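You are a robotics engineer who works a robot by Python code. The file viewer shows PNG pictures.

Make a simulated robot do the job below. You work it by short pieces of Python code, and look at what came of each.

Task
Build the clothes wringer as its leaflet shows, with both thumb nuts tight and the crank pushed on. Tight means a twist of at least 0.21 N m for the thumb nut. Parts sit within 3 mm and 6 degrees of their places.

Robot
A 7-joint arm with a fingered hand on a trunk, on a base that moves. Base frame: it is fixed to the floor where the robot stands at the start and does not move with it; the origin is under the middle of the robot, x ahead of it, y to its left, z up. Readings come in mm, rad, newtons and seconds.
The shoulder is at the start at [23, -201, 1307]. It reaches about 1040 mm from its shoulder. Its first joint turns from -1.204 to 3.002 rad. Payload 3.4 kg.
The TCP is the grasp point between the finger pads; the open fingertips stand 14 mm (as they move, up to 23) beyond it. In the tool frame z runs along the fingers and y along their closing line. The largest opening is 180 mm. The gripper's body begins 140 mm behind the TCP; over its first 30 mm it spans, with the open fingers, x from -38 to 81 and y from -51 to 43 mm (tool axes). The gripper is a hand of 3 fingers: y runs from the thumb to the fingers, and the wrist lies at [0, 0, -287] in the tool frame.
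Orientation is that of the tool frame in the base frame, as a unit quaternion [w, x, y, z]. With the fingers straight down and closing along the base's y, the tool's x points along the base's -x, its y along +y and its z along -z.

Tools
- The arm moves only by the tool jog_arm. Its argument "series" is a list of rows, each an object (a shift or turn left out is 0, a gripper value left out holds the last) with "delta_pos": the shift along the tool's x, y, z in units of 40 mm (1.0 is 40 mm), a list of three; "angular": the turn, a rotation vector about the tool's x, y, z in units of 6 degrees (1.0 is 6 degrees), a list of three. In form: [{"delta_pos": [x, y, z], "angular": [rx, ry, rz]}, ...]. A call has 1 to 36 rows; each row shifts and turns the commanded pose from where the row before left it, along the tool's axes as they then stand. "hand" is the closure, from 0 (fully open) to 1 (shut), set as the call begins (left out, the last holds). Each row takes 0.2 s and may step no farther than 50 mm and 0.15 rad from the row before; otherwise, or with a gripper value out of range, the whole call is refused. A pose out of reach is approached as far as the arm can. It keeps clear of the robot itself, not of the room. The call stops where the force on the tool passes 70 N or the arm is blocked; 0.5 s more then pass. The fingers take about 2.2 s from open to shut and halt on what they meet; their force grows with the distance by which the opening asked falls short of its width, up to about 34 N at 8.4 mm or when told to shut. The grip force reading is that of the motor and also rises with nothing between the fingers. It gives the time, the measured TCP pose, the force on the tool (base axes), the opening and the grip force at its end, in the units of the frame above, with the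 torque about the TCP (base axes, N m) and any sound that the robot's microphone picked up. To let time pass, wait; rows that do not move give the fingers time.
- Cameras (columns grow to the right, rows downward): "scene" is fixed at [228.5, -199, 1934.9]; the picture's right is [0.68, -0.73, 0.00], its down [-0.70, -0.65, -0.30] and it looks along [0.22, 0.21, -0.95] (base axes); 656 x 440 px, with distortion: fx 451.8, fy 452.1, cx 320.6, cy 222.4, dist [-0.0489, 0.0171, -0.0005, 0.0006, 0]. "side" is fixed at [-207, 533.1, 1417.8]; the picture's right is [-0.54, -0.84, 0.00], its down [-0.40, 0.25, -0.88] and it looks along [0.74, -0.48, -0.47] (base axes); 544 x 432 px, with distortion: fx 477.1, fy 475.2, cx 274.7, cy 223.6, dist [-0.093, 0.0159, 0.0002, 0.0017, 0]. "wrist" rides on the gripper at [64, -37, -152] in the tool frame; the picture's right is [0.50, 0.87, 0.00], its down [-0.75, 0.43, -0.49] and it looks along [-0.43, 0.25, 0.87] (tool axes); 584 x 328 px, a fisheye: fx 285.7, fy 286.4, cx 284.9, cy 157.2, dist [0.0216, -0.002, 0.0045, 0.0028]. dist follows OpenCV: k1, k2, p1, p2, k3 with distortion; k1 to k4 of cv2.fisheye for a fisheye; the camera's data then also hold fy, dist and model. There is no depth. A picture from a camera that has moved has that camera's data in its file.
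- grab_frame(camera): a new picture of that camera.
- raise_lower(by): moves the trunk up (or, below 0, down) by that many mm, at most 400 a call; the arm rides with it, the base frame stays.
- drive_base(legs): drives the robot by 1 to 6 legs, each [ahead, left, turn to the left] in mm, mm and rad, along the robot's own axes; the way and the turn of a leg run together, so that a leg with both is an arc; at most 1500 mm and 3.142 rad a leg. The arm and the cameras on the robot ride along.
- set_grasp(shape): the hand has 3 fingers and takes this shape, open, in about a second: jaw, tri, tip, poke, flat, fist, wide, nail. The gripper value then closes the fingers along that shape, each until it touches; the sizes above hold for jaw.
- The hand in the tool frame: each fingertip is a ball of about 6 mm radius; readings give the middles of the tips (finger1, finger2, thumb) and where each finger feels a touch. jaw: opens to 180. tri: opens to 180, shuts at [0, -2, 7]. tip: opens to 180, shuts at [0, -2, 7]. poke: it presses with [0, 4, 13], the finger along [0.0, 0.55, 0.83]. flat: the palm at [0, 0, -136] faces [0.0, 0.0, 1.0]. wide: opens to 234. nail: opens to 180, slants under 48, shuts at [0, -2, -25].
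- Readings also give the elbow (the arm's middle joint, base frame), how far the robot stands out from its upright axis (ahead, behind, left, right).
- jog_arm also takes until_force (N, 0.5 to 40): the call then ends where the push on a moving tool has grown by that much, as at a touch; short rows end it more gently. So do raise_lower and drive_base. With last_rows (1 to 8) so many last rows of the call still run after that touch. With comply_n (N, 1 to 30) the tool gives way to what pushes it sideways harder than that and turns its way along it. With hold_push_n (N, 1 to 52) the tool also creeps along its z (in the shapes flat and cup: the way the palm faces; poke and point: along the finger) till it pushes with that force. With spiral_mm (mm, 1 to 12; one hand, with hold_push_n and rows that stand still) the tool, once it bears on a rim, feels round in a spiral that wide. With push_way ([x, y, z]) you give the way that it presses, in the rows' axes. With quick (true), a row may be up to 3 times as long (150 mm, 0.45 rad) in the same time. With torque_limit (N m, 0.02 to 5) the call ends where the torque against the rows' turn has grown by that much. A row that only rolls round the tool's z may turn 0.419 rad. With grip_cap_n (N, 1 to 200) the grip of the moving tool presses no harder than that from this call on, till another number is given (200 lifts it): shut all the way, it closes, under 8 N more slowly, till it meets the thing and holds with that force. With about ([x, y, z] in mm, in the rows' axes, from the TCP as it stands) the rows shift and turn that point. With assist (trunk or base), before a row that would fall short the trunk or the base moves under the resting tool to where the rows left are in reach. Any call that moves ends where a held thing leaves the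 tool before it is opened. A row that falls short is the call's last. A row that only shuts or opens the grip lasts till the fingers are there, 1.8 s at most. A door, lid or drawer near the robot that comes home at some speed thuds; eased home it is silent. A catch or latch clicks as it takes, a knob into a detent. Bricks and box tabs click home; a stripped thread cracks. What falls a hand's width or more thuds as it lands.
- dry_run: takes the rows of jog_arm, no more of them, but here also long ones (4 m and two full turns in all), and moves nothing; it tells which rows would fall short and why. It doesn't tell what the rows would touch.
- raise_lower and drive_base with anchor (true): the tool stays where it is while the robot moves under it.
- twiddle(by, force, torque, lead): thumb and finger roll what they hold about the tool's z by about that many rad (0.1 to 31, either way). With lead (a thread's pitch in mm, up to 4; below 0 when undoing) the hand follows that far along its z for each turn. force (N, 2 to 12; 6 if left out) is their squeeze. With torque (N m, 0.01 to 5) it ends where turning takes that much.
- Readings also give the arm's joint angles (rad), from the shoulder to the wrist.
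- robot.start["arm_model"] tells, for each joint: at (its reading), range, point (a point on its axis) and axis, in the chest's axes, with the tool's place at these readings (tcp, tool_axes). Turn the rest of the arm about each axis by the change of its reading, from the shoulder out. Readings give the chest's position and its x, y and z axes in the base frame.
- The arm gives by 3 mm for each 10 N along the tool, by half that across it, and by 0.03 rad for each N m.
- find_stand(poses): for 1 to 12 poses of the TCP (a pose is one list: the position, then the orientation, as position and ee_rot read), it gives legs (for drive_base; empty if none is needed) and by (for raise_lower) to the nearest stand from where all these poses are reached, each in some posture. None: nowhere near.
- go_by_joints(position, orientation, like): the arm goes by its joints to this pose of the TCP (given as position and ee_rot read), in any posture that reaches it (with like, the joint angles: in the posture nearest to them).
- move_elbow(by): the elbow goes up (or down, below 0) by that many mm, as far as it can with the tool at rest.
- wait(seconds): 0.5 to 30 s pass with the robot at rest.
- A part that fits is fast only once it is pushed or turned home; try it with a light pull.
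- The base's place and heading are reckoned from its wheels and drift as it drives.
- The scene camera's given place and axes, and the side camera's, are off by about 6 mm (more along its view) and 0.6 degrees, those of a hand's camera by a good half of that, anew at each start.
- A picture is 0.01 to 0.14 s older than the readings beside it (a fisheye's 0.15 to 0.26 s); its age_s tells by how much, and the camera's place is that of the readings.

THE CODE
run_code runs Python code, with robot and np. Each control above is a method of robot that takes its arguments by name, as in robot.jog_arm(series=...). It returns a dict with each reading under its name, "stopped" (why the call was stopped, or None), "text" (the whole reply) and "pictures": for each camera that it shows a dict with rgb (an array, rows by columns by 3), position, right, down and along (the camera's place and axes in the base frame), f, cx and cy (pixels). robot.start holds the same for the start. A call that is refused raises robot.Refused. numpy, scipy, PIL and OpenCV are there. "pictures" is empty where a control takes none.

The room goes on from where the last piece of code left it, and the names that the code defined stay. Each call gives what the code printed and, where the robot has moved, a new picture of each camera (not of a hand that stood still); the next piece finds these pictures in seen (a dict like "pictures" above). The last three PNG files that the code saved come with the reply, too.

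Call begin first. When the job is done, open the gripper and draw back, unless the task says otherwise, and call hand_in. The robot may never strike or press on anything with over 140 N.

Request:
begin()

```text
The code runs in /workdir/runs/start0.
clock: 0.0
position: [349.0, -394.1, 1059.2]
ee_rot: [0.0, 0.001, 1.0, 0.0]
contact_force: [-0.2, 0.8, 1.3]
wrist_torque: [-0.02, 0.03, 0.01]
width: 180.1
finger_force: 0.1
shape: jaw
fingertips: [[83.1, 47.7, 6.9], [-83.0, 48.3, 6.6], [-0.1, -95.1, 7.2]]
joint angles: [0.846, 1.573, -0.714, 2.072, -1.517, 1.679, 2.073]
elbow: [52.2, -585.2, 1310.5]
trunk travel left (down, up): [-413.0, 129.0]
robot x, y, heading: [-1.2, 1.5, 0.001]
stands out: [442.0, 257.0, 237.0, 664.0]
chest position: [5.4, -7.6, 1307.6]
chest axes: [[0.9999, 0.0001, -0.0127], [0.0, 1.0, 0.0059], [0.0127, -0.0059, 0.9999]]
at 0 s; pictures: scene, wrist, side
```

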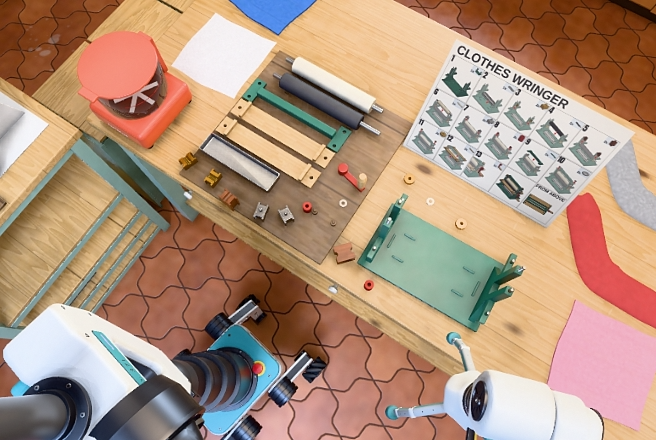

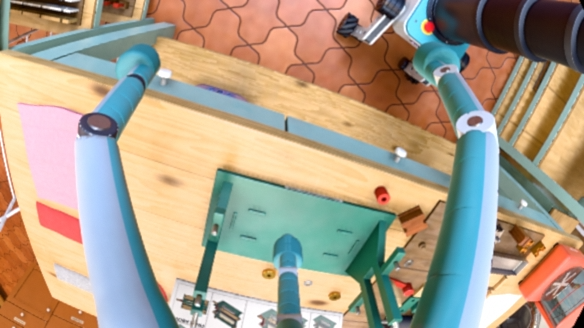

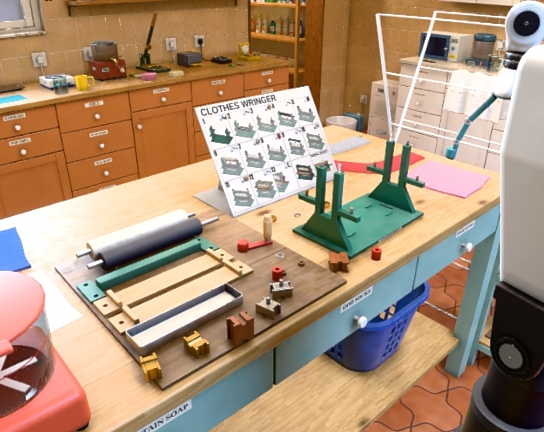

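```python
import cv2, json
from PIL import Image
print(robot.start.keys())
print(robot.start['arm_model'])
for k,p in robot.start['pictures'].items():
    print(k,{a:b for a,b in p.items() if a!='rgb'})
def crop(p,box,s,name):
    im=p['rgb'] if isinstance(p,dict) else p
    x0,y0,x1,y1=box
    c=cv2.resize(im[y0:y1,x0:x1],None,fx=s,fy=s,interpolation=cv2.INTER_CUBIC)
    Image.fromarray(c).save(name)
P=robot.start['pictures']
crop(P['scene'],(390,30,650,240),5,'a.png')
crop(P['scene'],(160,40,460,310),4,'b.png')
crop(P['side'],(40,80,440,400),3,'c.png')
```

```text
dict_keys(['stopped', 'text', 'clock', 'position', 'ee_rot', 'contact_force', 'wrist_torque', 'width', 'finger_force', 'shape', 'fingertips', 'joint angles', 'elbow', 'trunk travel left (down, up)', 'robot x, y, heading', 'stands out', 'chest position', 'chest axes', 'pictures', 'arm_model'])
{'at': [0.84701, 1.57202, -0.71436, 2.07188, -1.51687, 1.67848, 2.07363], 'range': [[-1.15192, 2.96706], [-0.40143, 2.56563], [-2.56563, 2.56563], [0.03491, 2.51327], [-2.86234, 2.86234], [-2.00713, 2.00713], [-3.00197, 3.00197]], 'point': [[18.1, -118.3, 1.3], [18.1, -193.2, 1.7], [18.0, -308.6, 2.5], [49.5, -578.0, 8.6], [163.6, -551.6, 23.8], [341.7, -377.4, 50.2], [342.5, -378.1, -4.7]], 'axis': [[-0.0001, -1.0, 0.0059], [-0.6612, -0.0044, -0.7502], [-0.001, -1.0, 0.0068], [-0.1336, 0.0068, 0.991], [0.8697, 0.4802, 0.114], [-0.4817, 0.8762, -0.0166], [0.0138, -0.0114, -0.9998]], 'slides': [False, False, False, False, False, False, False], 'tcp': [345.7, -380.7, -236.9], 'tool_axes': [[-0.9999, 0.0001, -0.0138], [0.0002, 0.9999, -0.0114], [0.0138, -0.0114, -0.9998]]}
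scene {'position': array([ 228.5, -199. , 1934.9]), 'right': array([ 0.6828, -0.7306,  0.    ]), 'down': array([-0.6964, -0.6507, -0.3026]), 'along': array([ 0.2211,  0.2066, -0.9531]), 'f': 451.8, 'cx': 320.6, 'cy': 222.4, 'fy': 452.1, 'dist': array([-0.0489,  0.0171, -0.0005,  0.0006,  0.    ]), 'model': 'radial', 'age_s': 0.035}
wrist {'position': array([ 285.5, -431.3, 1212. ]), 'right': array([-0.5   ,  0.866 ,  0.0015]), 'down': array([0.754 , 0.4345, 0.4926]), 'along': array([ 0.426 ,  0.2475, -0.8703]), 'f': 285.7, 'cx': 284.9, 'cy': 157.2, 'fy': 286.4, 'dist': array([ 0.0216, -0.002 ,  0.0045,  0.0028]), 'model': 'fisheye', 'age_s': 0.227}
side {'position': array([-207. ,  533.1, 1417.8]), 'right': array([-0.5412, -0.8409,  0.    ]), 'down': array([-0.3958,  0.2547, -0.8823]), 'along': array([ 0.7419, -0.4775, -0.4707]), 'f': 477.1, 'cx': 274.7, 'cy': 223.6, 'fy': 475.2, 'dist': array([-0.093 ,  0.0159,  0.0002,  0.0017,  0.    ]), 'model': 'radial', 'age_s': 0.04}
at 0 s; pictures: a.png, b.png, c.png
```

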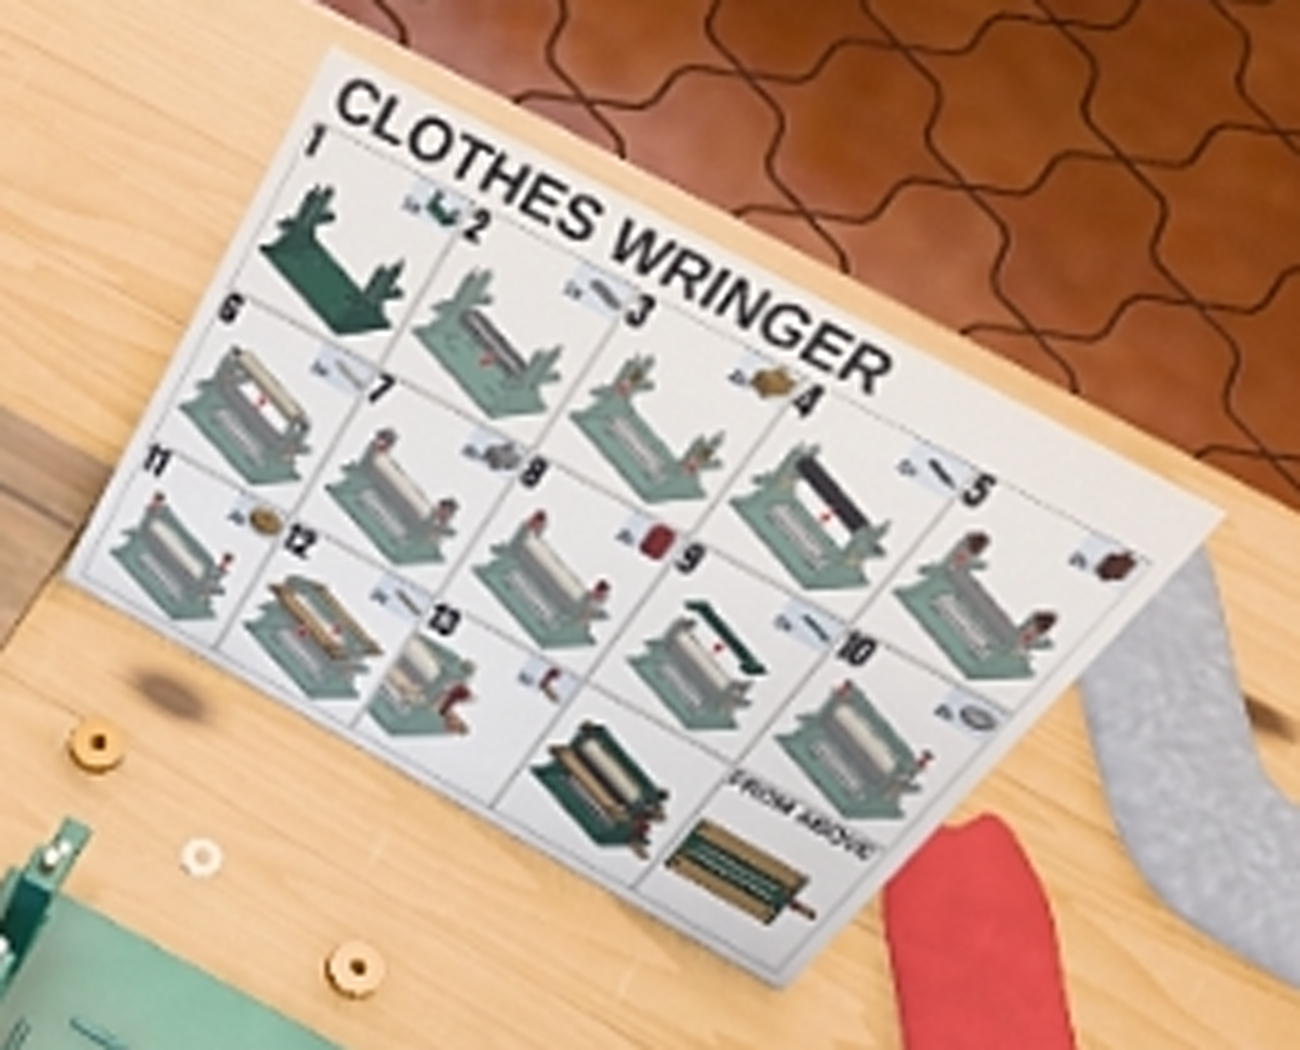

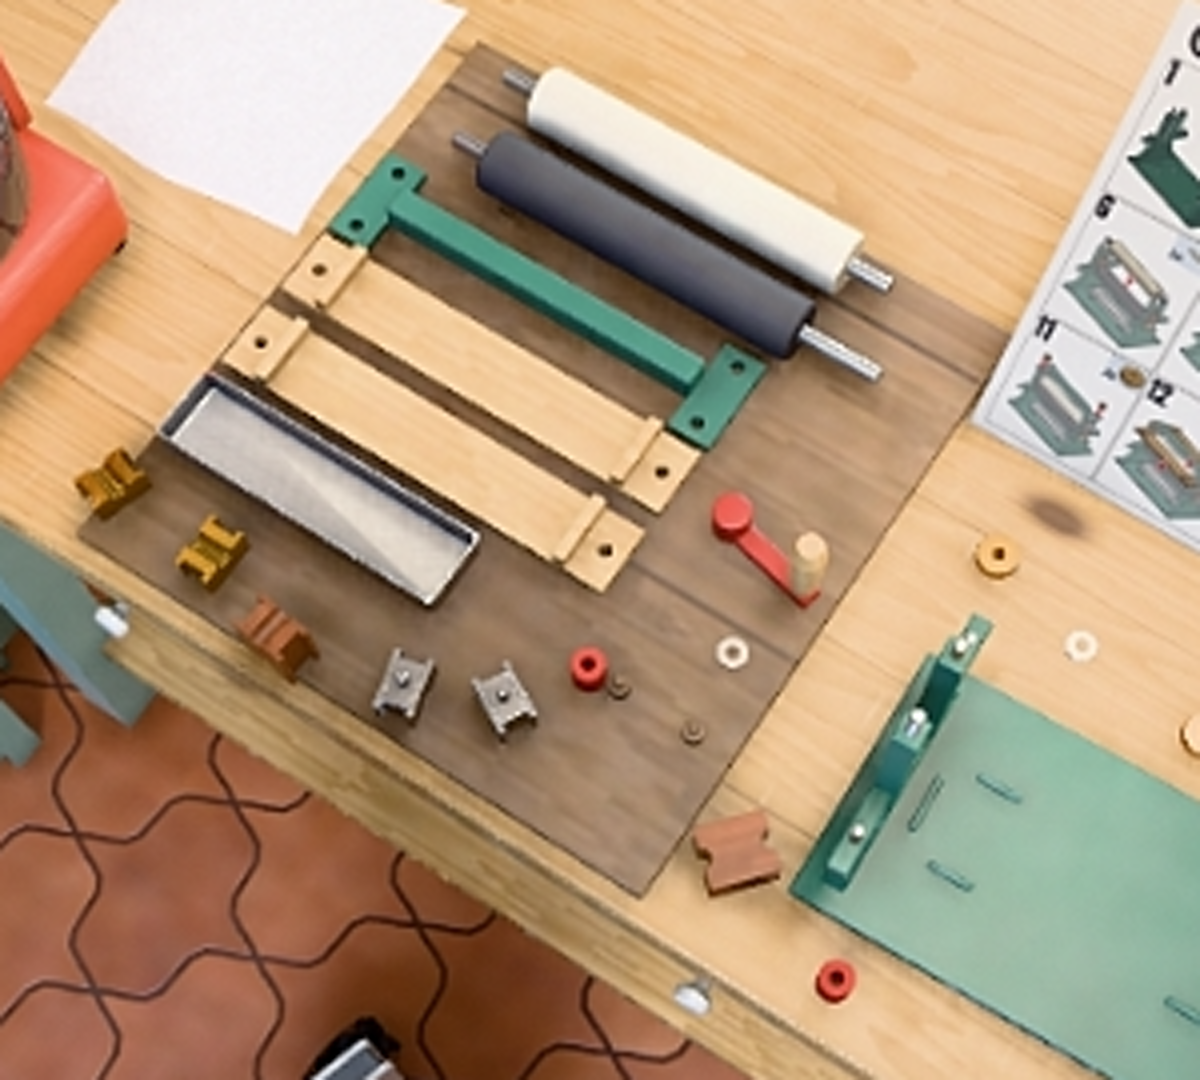

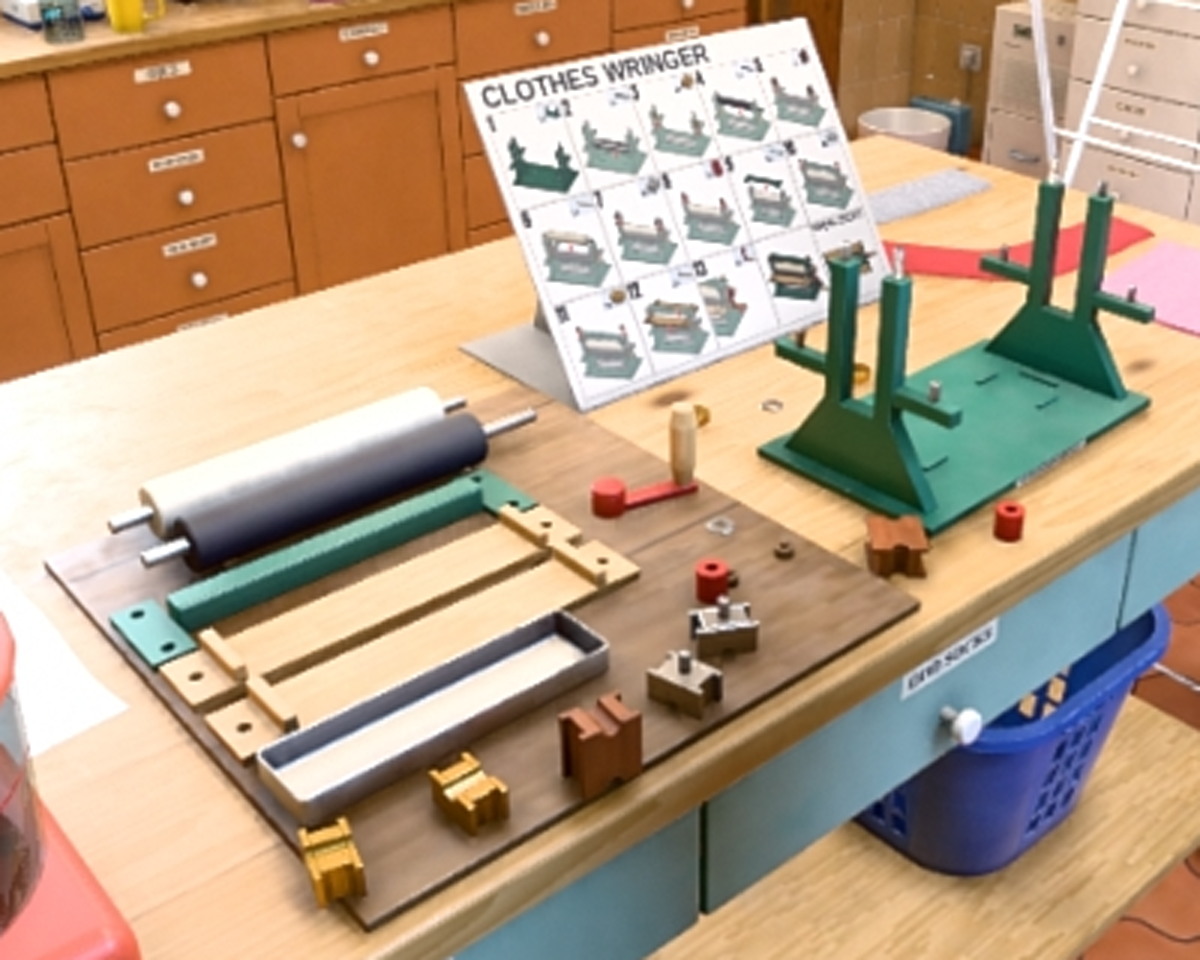

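```python
from scipy.spatial.transform import Rotation as Rot
from scipy.optimize import least_squares
np.set_printoptions(precision=3,suppress=True,linewidth=150)
def camR(p):
    M=np.array([p['right'],p['down'],p['along']],float).T
    u,s,vt=np.linalg.svd(M); return u@vt
def Kof(p): return np.array([[p['f'],0,p['cx']],[0,p['fy'],p['cy']],[0,0,1.]])
def ray(p,uv):
    uv=np.array(uv,float).reshape(-1,1,2)
    if p['model']=='fisheye':
        n=cv2.fisheye.undistortPoints(uv,Kof(p),np.array(p['dist'],float)[:4])
    else:
        n=cv2.undistortPoints(uv,Kof(p),np.array(p['dist'],float))
    n=n.reshape(-1,2); d=np.c_[n,np.ones(len(n))]@camR(p).T
    d/=np.linalg.norm(d,axis=1)[:,None]
    return d[0] if len(d)==1 else d
def proj(p,X):
    X=np.array(X,float); sh=X.shape
    c=(X.reshape(-1,3)-p['position'])@camR(p)
    if p['model']=='fisheye':
        r=np.hypot(c[:,0],c[:,1]); th=np.arctan2(r,c[:,2]); k=p['dist']
        td=th*(1+k[0]*th**2+k[1]*th**4+k[2]*th**6+k[3]*th**8)
        s=td/np.maximum(r,1e-9); x=c[:,0]*s; y=c[:,1]*s
    else:
        k=p['dist']; a=c[:,0]/c[:,2]; b=c[:,1]/c[:,2]; r2=a*a+b*b
        f=1+k[0]*r2+k[1]*r2**2+k[4]*r2**3
        x=a*f+2*k[2]*a*b+k[3]*(r2+2*a*a); y=b*f+k[2]*(r2+2*b*b)+2*k[3]*a*b
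    return np.c_[p['f']*x+p['cx'],p['fy']*y+p['cy']].reshape(sh[:-1]+(2,))
def onz(p,uv,z):
    d=ray(p,uv); o=np.array(p['position'],float)
    if d.ndim==1: return o+d*(z-o[2])/d[2]
    return o+d*((z-o[2])/d[:,2])[:,None]
def tri(*obs):
    A=np.zeros((3,3));b=np.zeros(3)
    for p,uv in obs:
        d=ray(p,uv);M=np.eye(3)-np.outer(d,d);A+=M;b+=M@p['position']
    X=np.linalg.solve(A,b)
    return X,np.array([np.linalg.norm(proj(p,X)-np.array(uv)) for p,uv in obs])
S0=P['scene'];D0=P['side'];W0=P['wrist']
sb=lambda x,y:((x+.5)/4-.5+160,(y+.5)/4-.5+40)
sc=lambda x,y:((x+.5)/3-.5+40,(y+.5)/3-.5+80)
sa=lambda x,y:((x+.5)/5-.5+390,(y+.5)/5-.5+30)
for n,a,b in [('mat corner near right',sb(641,895),sc(920,604)),('mat near left',sb(78,535),sc(368,930)),('mat far left',sb(478,42),sc(45,565)),
 ('red1',sb(588,664),sc(712,566)),('red2',sb(836,977),sc(1009,508)),('washer',sb(732,652),sc(720,525)),('washer2',sb(1081,645),sc(771,405)),
 ('leaf TL',sa(333,47),sc(464,82)),('leaf TR',sa(1224,514),sc(805,18)),('leaf BL',sa(65,578),sc(584,410)),
 ('base corner',sb(791,888),sc(932,532)),('pin',sb(857,832),sc(935,385)),('stud',sb(918,716),sc(898,247)),('crank handle',sb(811,547),sc(683,406))]:
    print(n,*tri((S0,a),(D0,b)))
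```

```text
mat corner near right [401.642 -34.586 845.24 ] [0.588 0.699]
mat near left [324.565 399.353 848.598] [0.409 0.688]
mat far left [777.469 477.137 850.511] [0.886 1.131]
red1 [481.76   85.285 875.336] [0.401 0.486]
red2 [ 442.57  -155.968  862.483] [0.244 0.261]
washer [555.942  30.087 851.351] [0.47  0.533]
washer2 [ 716.896 -129.505  839.936] [0.631 0.61 ]
leaf TL [ 934.852   48.694 1110.926] [1.439 1.197]
leaf TR [1010.416 -368.628 1105.412] [2.529 1.669]
leaf BL [786.646  22.256 847.628] [1.003 1.012]
base corner [466.533 -99.917 848.396] [0.931 1.025]
pin [ 492.253 -115.221  956.552] [0.702 0.718]
stud [ 533.634 -106.432 1052.993] [0.916 0.873]
crank handle [616.354  24.747 924.692] [0.628 0.666]
at 0 s; pictures: none, as the robot has not moved
```

```python
def q2R(q): return Rot.from_quat([q[1],q[2],q[3],q[0]]).as_matrix()
def R2q(R):
    q=Rot.from_matrix(R).as_quat(); return [float(q[3]),float(q[0]),float(q[1]),float(q[2])]
class St: pass
st=St(); st.r=robot.start; st.log=[]
def upd(r):
    st.r=r; st.p=np.array(r['position'],float); st.R=q2R(r['ee_rot']); return r
upd(robot.start)
def brief(r=None,tag=''):
    r=r or st.r
    R=q2R(r['ee_rot'])
    print(tag,'t',r['clock'],'p',r['position'],'z',R[:,2].round(3),'y',R[:,1].round(3),'F',r['contact_force'],'T',r['wrist_torque'],'w',r['width'],'ff',r['finger_force'],'STOP:'+str(r['stopped']) if r['stopped'] else '')
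def mkrows(p0,R0,p1,R1,step=40,astep=0.13,n=None):
    p0=np.array(p0,float);p1=np.array(p1,float)
    w=Rot.from_matrix(R0.T@R1).as_rotvec()
    if n is None: n=int(max(1,np.ceil(np.linalg.norm(p1-p0)/step-1e-9),np.ceil(np.linalg.norm(w)/astep-1e-9)))
    rows=[];R=R0.copy();dR=Rot.from_rotvec(w/n).as_matrix()
    for i in range(n):
        rows.append({'delta_pos':[float(v) for v in R.T@(p1-p0)/n/40],'angular':[float(v) for v in w/n/np.radians(6)]})
        R=R@dR
    return rows
def pathrows(wps,step=40,astep=0.13,p0=None,R0=None):
    p=st.p if p0 is None else p0; R=st.R if R0 is None else R0; rows=[]
    for p1,R1 in wps:
        if R1 is None: R1=R
        rows+=mkrows(p,R,p1,R1,step,astep); p,R=np.array(p1,float),R1
    return rows
def Rdown(yaw):
    # fingers down; yaw(deg)= heading of tool y minus 90
    return Rot.from_euler('z',yaw,degrees=True).as_matrix()@np.diag([-1.,1,-1])
# hand camera in tool frame
Rs=q2R(robot.start['ee_rot'])
Rtc=Rs.T@camR(W0); ptc=Rs.T@(W0['position']-np.array(robot.start['position']))
print(Rtc,ptc)
def tool_for_cam(cpos,along,down_hint):
    a=np.array(along,float);a/=np.linalg.norm(a)
    d=np.array(down_hint,float);d-=a*(a@d);d/=np.linalg.norm(d)
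    Rc=np.array([np.cross(d,a),d,a]).T
    R=Rc@Rtc.T
    return np.array(cpos)-R@ptc,R
TL=np.array([934.9,48.7,1110.9]);TR=np.array([1010.4,-368.6,1105.4]);BL=np.array([786.6,22.3,847.6])
lu=(TR-TL)/np.linalg.norm(TR-TL);lv=(BL-TL);lv-=lu*(lu@lv);lv/=np.linalg.norm(lv);ln=-np.cross(lu,lv)
print(lu,lv,ln,np.linalg.norm(TR-TL),np.linalg.norm(BL-TL))
def leafpose(u,v,d): return tool_for_cam(TL+lu*u+lv*v+ln*d,-ln,-lv)
p,R=leafpose(212,140,280);print(p,R)
print(robot.dry_run(series=pathrows([([349,-394,1180],None),(p+[0,0,100],R),(p,R)]))['text'])
```

```text
[[ 0.502 -0.753 -0.425]
 [ 0.865  0.436  0.248]
 [-0.002 -0.493  0.87 ]] [  63.425  -37.327 -152.8  ]
[ 0.178 -0.984 -0.013] [-0.491 -0.077 -0.868] [-0.853 -0.161  0.497] 424.11058699353407 303.342611579712
[ 803.909 -189.181 1031.904] [[-0.822  0.272  0.501]
 [ 0.367  0.925  0.1  ]
 [-0.436  0.266 -0.86 ]]
every row is in reach
fingertips at the last pose, as now bent (base frame): [[752.0, -111.0, 1005.0], [888.0, -172.0, 1078.0], [781.0, -275.0, 1003.0]]
at 0 s; pictures: scene, wrist, side
```

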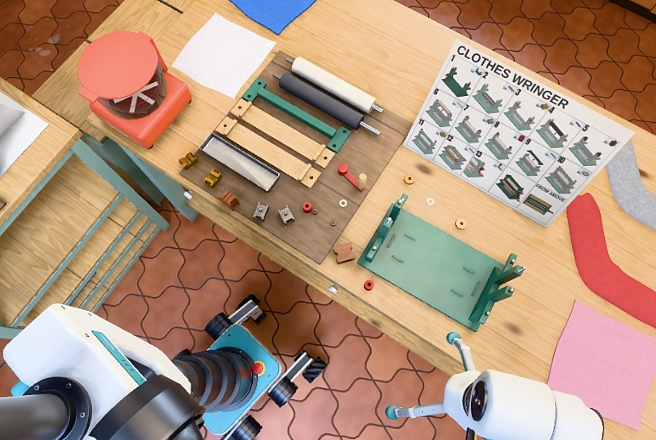

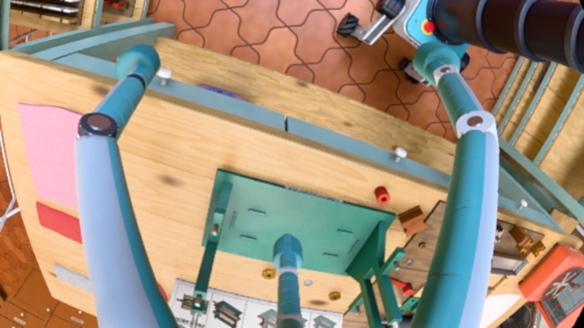

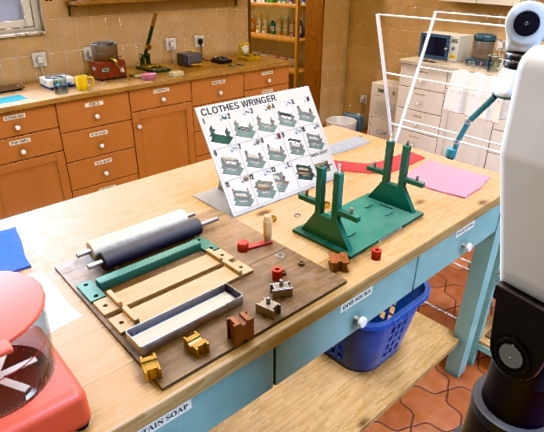

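```python
def run(rows,**kw):
    r=None
    for i in range(0,len(rows),36):
        r=upd(robot.jog_arm(series=rows[i:i+36],**kw))
        if r['stopped']: break
    return r
def go(wps,step=40,astep=0.13,v=True,**kw):
    r=run(pathrows(wps,step,astep),**kw)
    if v:
        brief(r); 
        print('   err',(st.p-np.array(wps[-1][0])).round(1), 'q',r['joint angles'])
    return r
p,R=leafpose(212,140,290)
r=go([([349,-394,1180],None),(p+[-30,0,120],R),(p,R)])
print(r['text'])
print(Rot.from_matrix(R.T@st.R).as_rotvec())
def rect(pic,o,u,v,w,h,s):
    a,b=np.meshgrid(np.arange(int(w*s))/s,np.arange(int(h*s))/s)
    X=np.array(o,float)+a[...,None]*np.array(u,float)+b[...,None]*np.array(v,float)
    m=proj(pic,X).astype(np.float32)
    return cv2.remap(pic['rgb'],m[...,0],m[...,1],cv2.INTER_CUBIC)
def save(im,n): Image.fromarray(im).save(n)
def grab(c='wrist'):
    r=robot.grab_frame(camera=c); return r['pictures'][c]
w=grab()
save(rect(w,TL-10*lu-10*lv,lu,lv,445,320,3),'a.png')
```

```text
t 5.7 p [795.5, -187.0, 1036.9] z [ 0.496  0.102 -0.862] y [0.272 0.925 0.266] F [-0.5, 0.3, -0.3] T [-0.03, 0.0, 0.01] w 180.1 ff 0.0 
   err [0.1 3.8 0. ] q [1.295, 0.599, -1.03, 1.155, -2.082, 1.285, 2.37]
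clock: 5.7
position: [795.5, -187.0, 1036.9]
ee_rot: [0.244, 0.168, 0.95, 0.097]
contact_force: [-0.5, 0.3, -0.3]
wrist_torque: [-0.03, 0.0, 0.01]
width: 180.1
finger_force: 0.0
shape: jaw
fingertips: [[83.1, 47.7, 6.9], [-83.0, 48.3, 6.6], [-0.1, -95.1, 7.2]]
joint angles: [1.295, 0.599, -1.03, 1.155, -2.082, 1.285, 2.37]
elbow: [344.0, -395.4, 1227.7]
joints allow a turn about the tool's z of: [0.698, -5.411]
trunk travel left (down, up): [-413.0, 129.0]
robot x, y, heading: [-1.2, 1.5, 0.001]
stands out: [891.0, 256.0, 237.0, 484.0]
chest position: [9.7, -6.1, 1304.3]
chest axes: [[0.9999, 0.0001, -0.0155], [0.0, 1.0, 0.0043], [0.0155, -0.0043, 0.9999]]
[0.    0.005 0.   ]
at 6 s; pictures: scene, wrist, side, a.png
```

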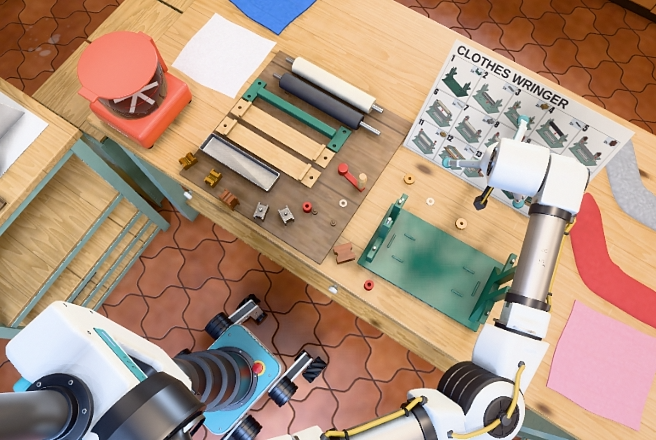

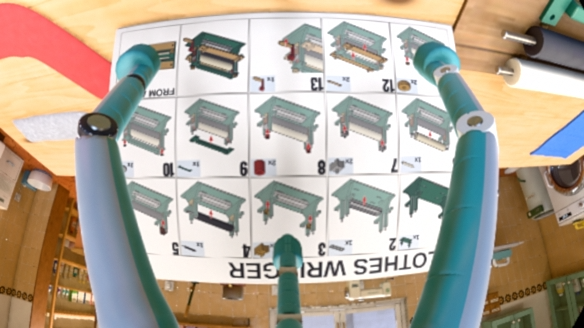

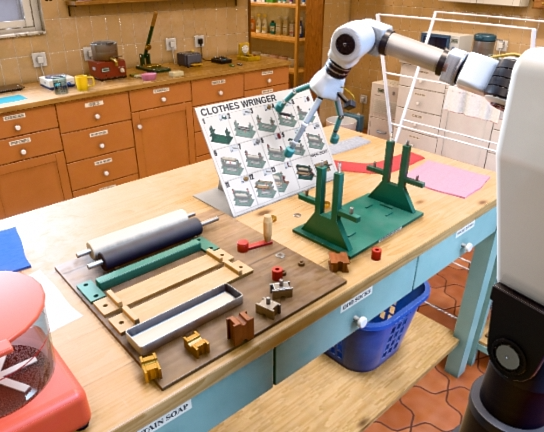

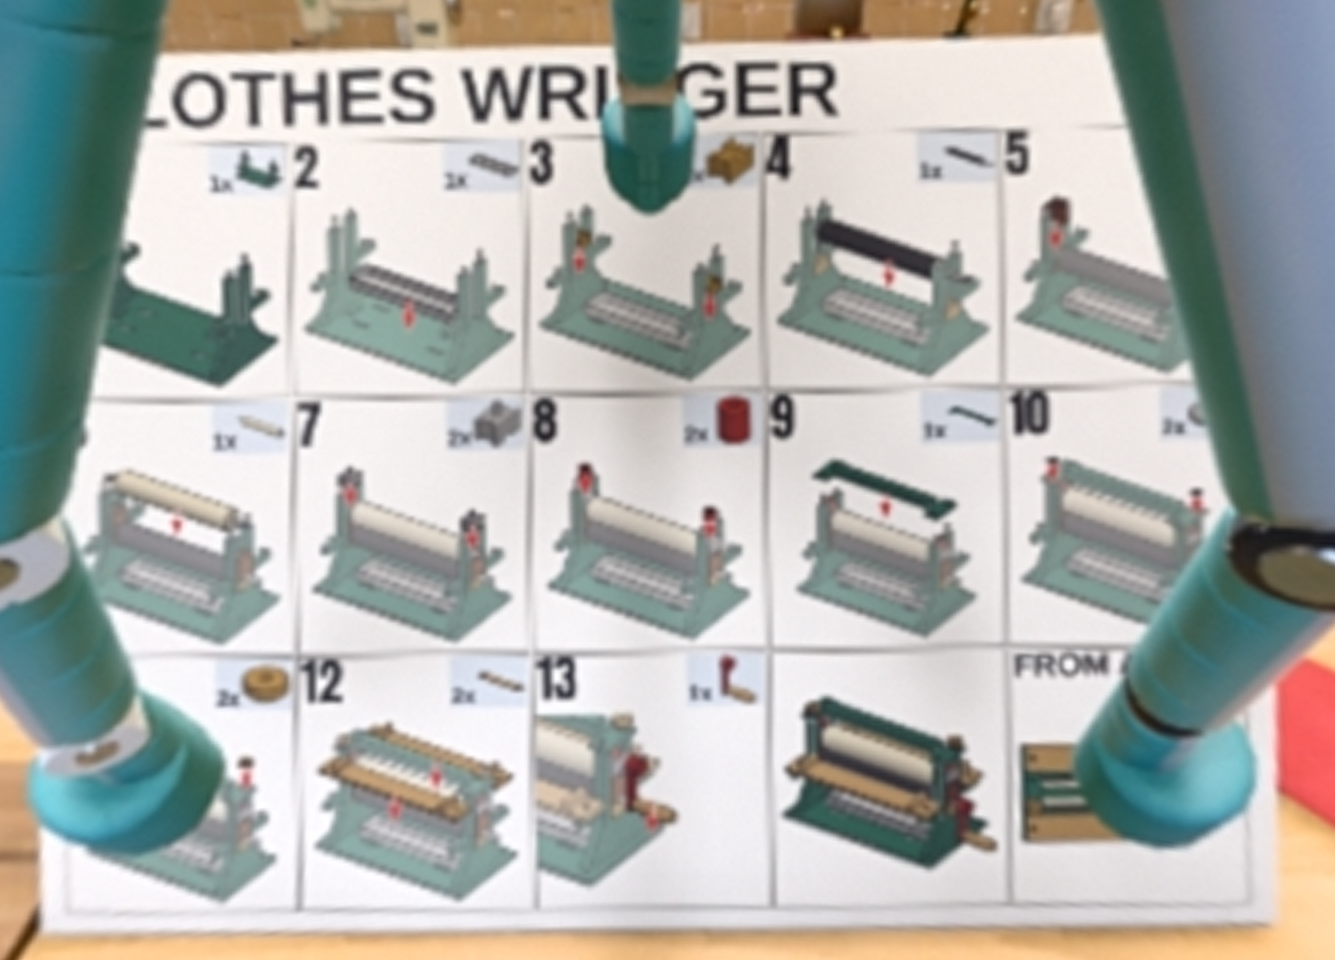

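```python
def tipsW(p,R,tips=None):
    t=np.array(st.r['fingertips'] if tips is None else tips); return p+t@R.T
def leafpose2(u,v,tilt,clear=32):
    a=-ln*np.cos(np.radians(tilt))-lv*np.sin(np.radians(tilt))
    p,R=tool_for_cam(TL+lu*u+lv*v,a,-lv)
    d=min((tipsW(p,R)-TL)@ln)
    return p+ln*(clear-d),R
for u,v in [(130,100),(290,100),(130,200),(290,200)]:
    p,R=leafpose2(u,v,15)
    print(p,(p+R@ptc-TL)@ln,'wrist',p-287*R[:,2],'cam',p+R@ptc)
LP={}
p,R=leafpose2(130,90,15)
go([(p+ln*30,R),(p,R)]);LP[1]=grab()
save(rect(LP[1],TL+20*lv,lu,lv,260,190,5),'a.png')
p,R=leafpose2(300,90,15)
go([(p,R)]);LP[2]=grab()
save(rect(LP[2],TL+20*lv+165*lu,lu,lv,260,190,5),'b.png')
```

```text
[ 871.83   -94.215 1082.038] 228.82238690473545 wrist [ 670.053 -132.922 1282.429] cam [ 713.798 -123.756 1136.045]
[ 900.314 -251.645 1079.963] 228.8223869047354 wrist [ 698.536 -290.353 1280.354] cam [ 742.281 -281.187 1133.971]
[ 822.764 -101.948  995.247] 228.82238690473528 wrist [ 620.987 -140.656 1195.638] cam [ 664.731 -131.49  1049.255]
[ 851.247 -259.379  993.172] 228.82238690473537 wrist [ 649.47  -298.086 1193.563] cam [ 693.214 -288.92  1047.18 ]
 t 7.3 p [876.2, -93.2, 1094.4] z [ 0.704  0.133 -0.697] y [0.189 0.912 0.365] F [0.4, 0.2, -0.4] T [0.01, 0.0, 0.02] w 180.1 ff 0.1 
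   err [-0.5  0.2  3.7] q [1.344, 0.412, -1.023, 1.045, -2.267, 1.075, 2.464]
 t 8.9 p [904.6, -262.5, 1086.6] z [ 0.706  0.142 -0.694] y [0.188 0.907 0.376] F [-0.5, -0.6, -0.4] T [0.03, -0.02, -0.02] w 180.1 ff 0.1 
   err [-2.4 -1.8 -1.9] q [1.309, 0.559, -0.908, 0.836, -2.056, 0.97, 2.058]
at 9 s; pictures: scene, wrist, side, a.png, b.png
```

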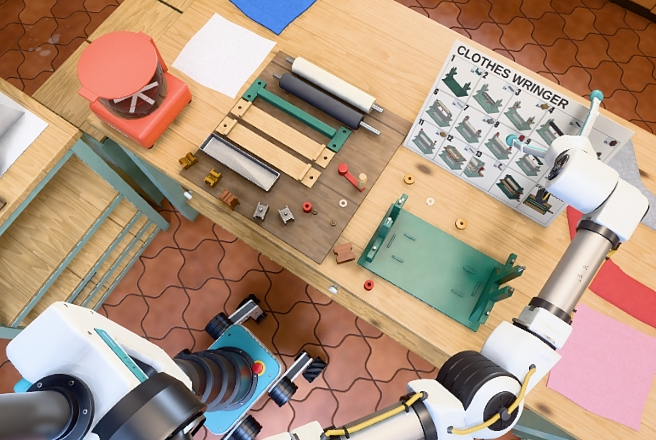

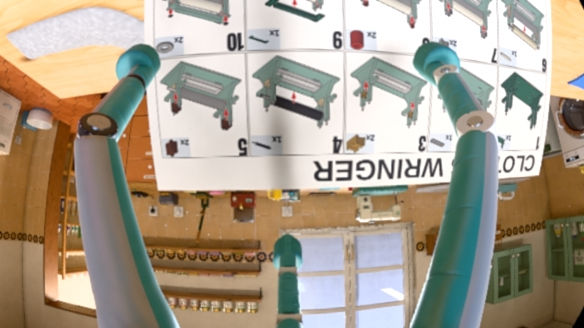

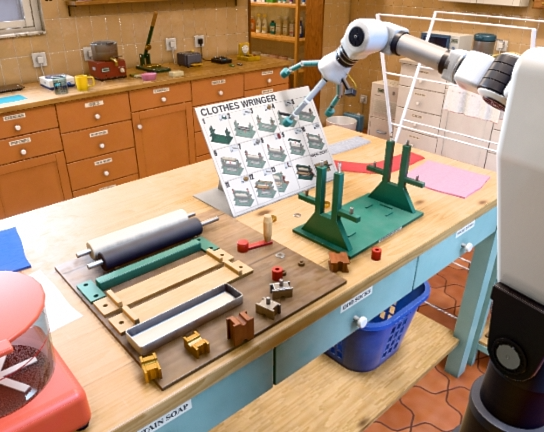

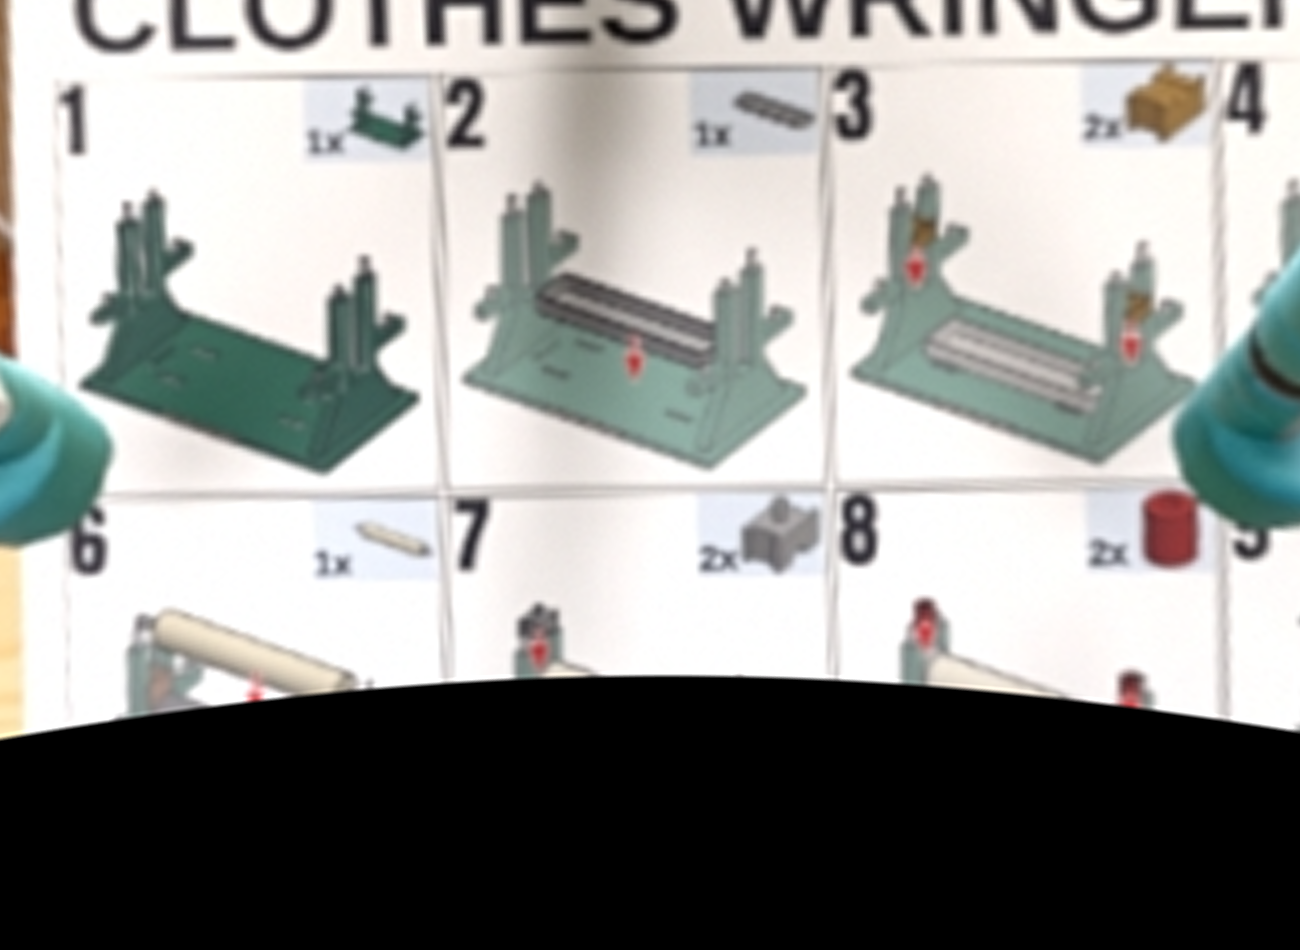

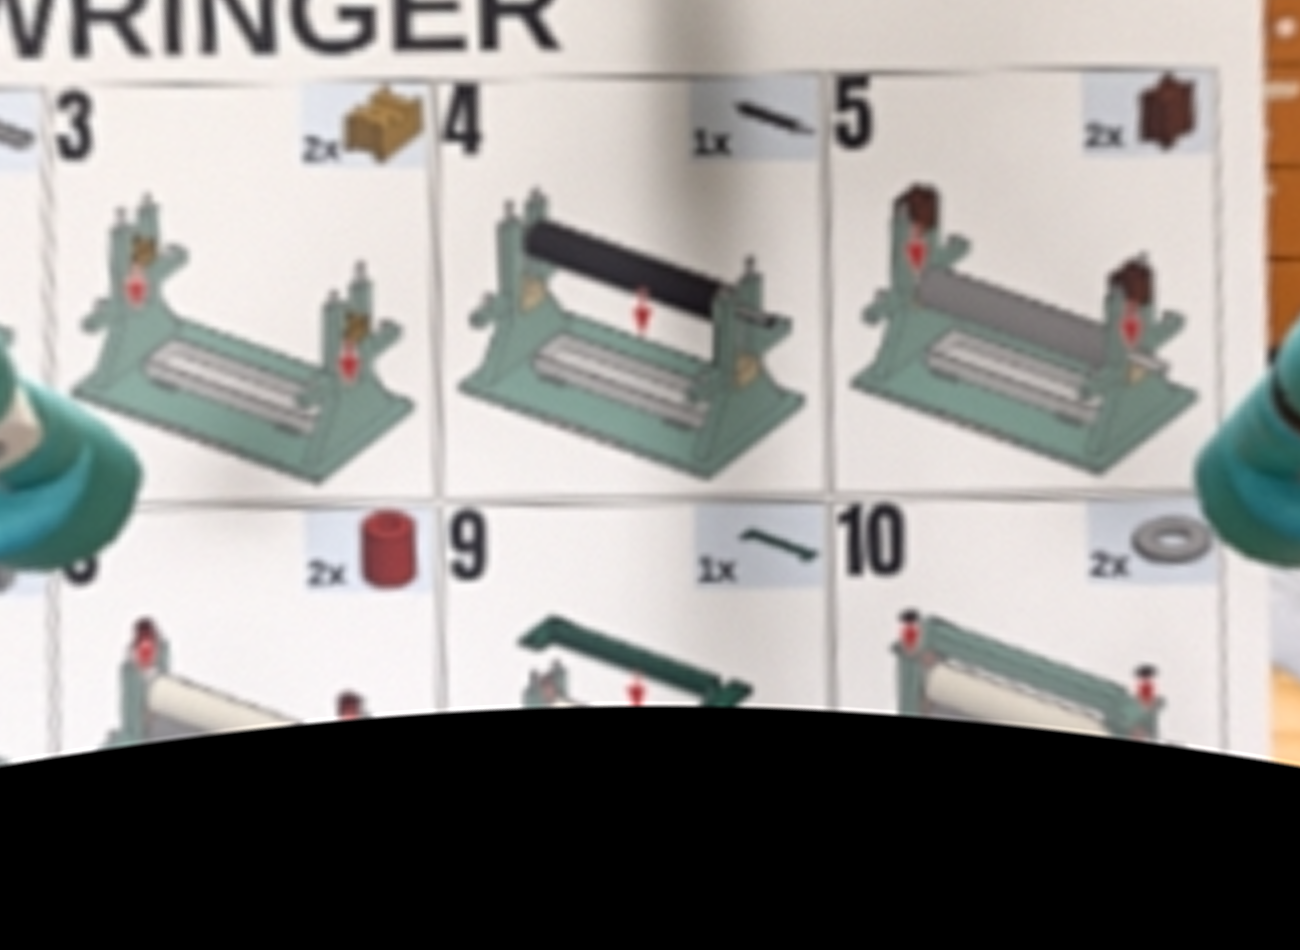

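```python
p,R=leafpose2(320,200,5,30); print(p,p+R@ptc,tipsW(p,R))
go([(p+ln*10,R),(p,R)]);LP[3]=grab()
save(rect(LP[3],TL+115*lv+165*lu,lu,lv,260,190,5),'a.png')
p,R=leafpose2(200,215,5,30)
go([(p,R)]);LP[4]=grab()
save(rect(LP[4],TL+115*lv+70*lu,lu,lv,260,190,5),'b.png')
p,R=leafpose2(90,215,5,30)
go([(p,R)]);LP[5]=grab()
save(rect(LP[5],TL+115*lv-10*lu,lu,lv,260,190,5),'c.png')
```

```text
[ 830.743 -293.325  973.926] [ 684.406 -321.107 1055.027] [[ 781.624 -217.482  941.312]
 [ 911.356 -279.281 1024.618]
 [ 811.329 -380.048  939.313]]
 t 10.4 p [833.1, -294.5, 973.8] z [ 0.569  0.105 -0.816] y [0.256 0.92  0.297] F [0.3, -0.4, -0.5] T [0.02, 0.0, -0.03] w 180.1 ff 0.0 
   err [ 2.4 -1.2 -0.1] q [1.166, 0.672, -0.951, 0.976, -2.037, 1.042, 2.107]
 t 11.8 p [800.2, -175.7, 964.7] z [ 0.576  0.117 -0.809] y [0.244 0.92  0.307] F [-0.2, 0.6, 0.3] T [-0.01, 0.0, -0.01] w 180.1 ff 0.0 
   err [-1.8  0.7  2.2] q [1.152, 0.613, -1.038, 1.213, -2.187, 1.087, 2.436]
 t 13.8 p [782.9, -66.7, 962.2] z [ 0.571  0.111 -0.813] y [0.25  0.92  0.302] F [-0.1, -0.5, -0.3] T [0.01, 0.0, 0.0] w 180.1 ff 0.0 
   err [ 0.5  1.5 -1.7] q [1.173, 0.45, -1.079, 1.257, -2.323, 1.18, 2.639]
at 14 s; pictures: scene, wrist, side, a.png, b.png, c.png
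```

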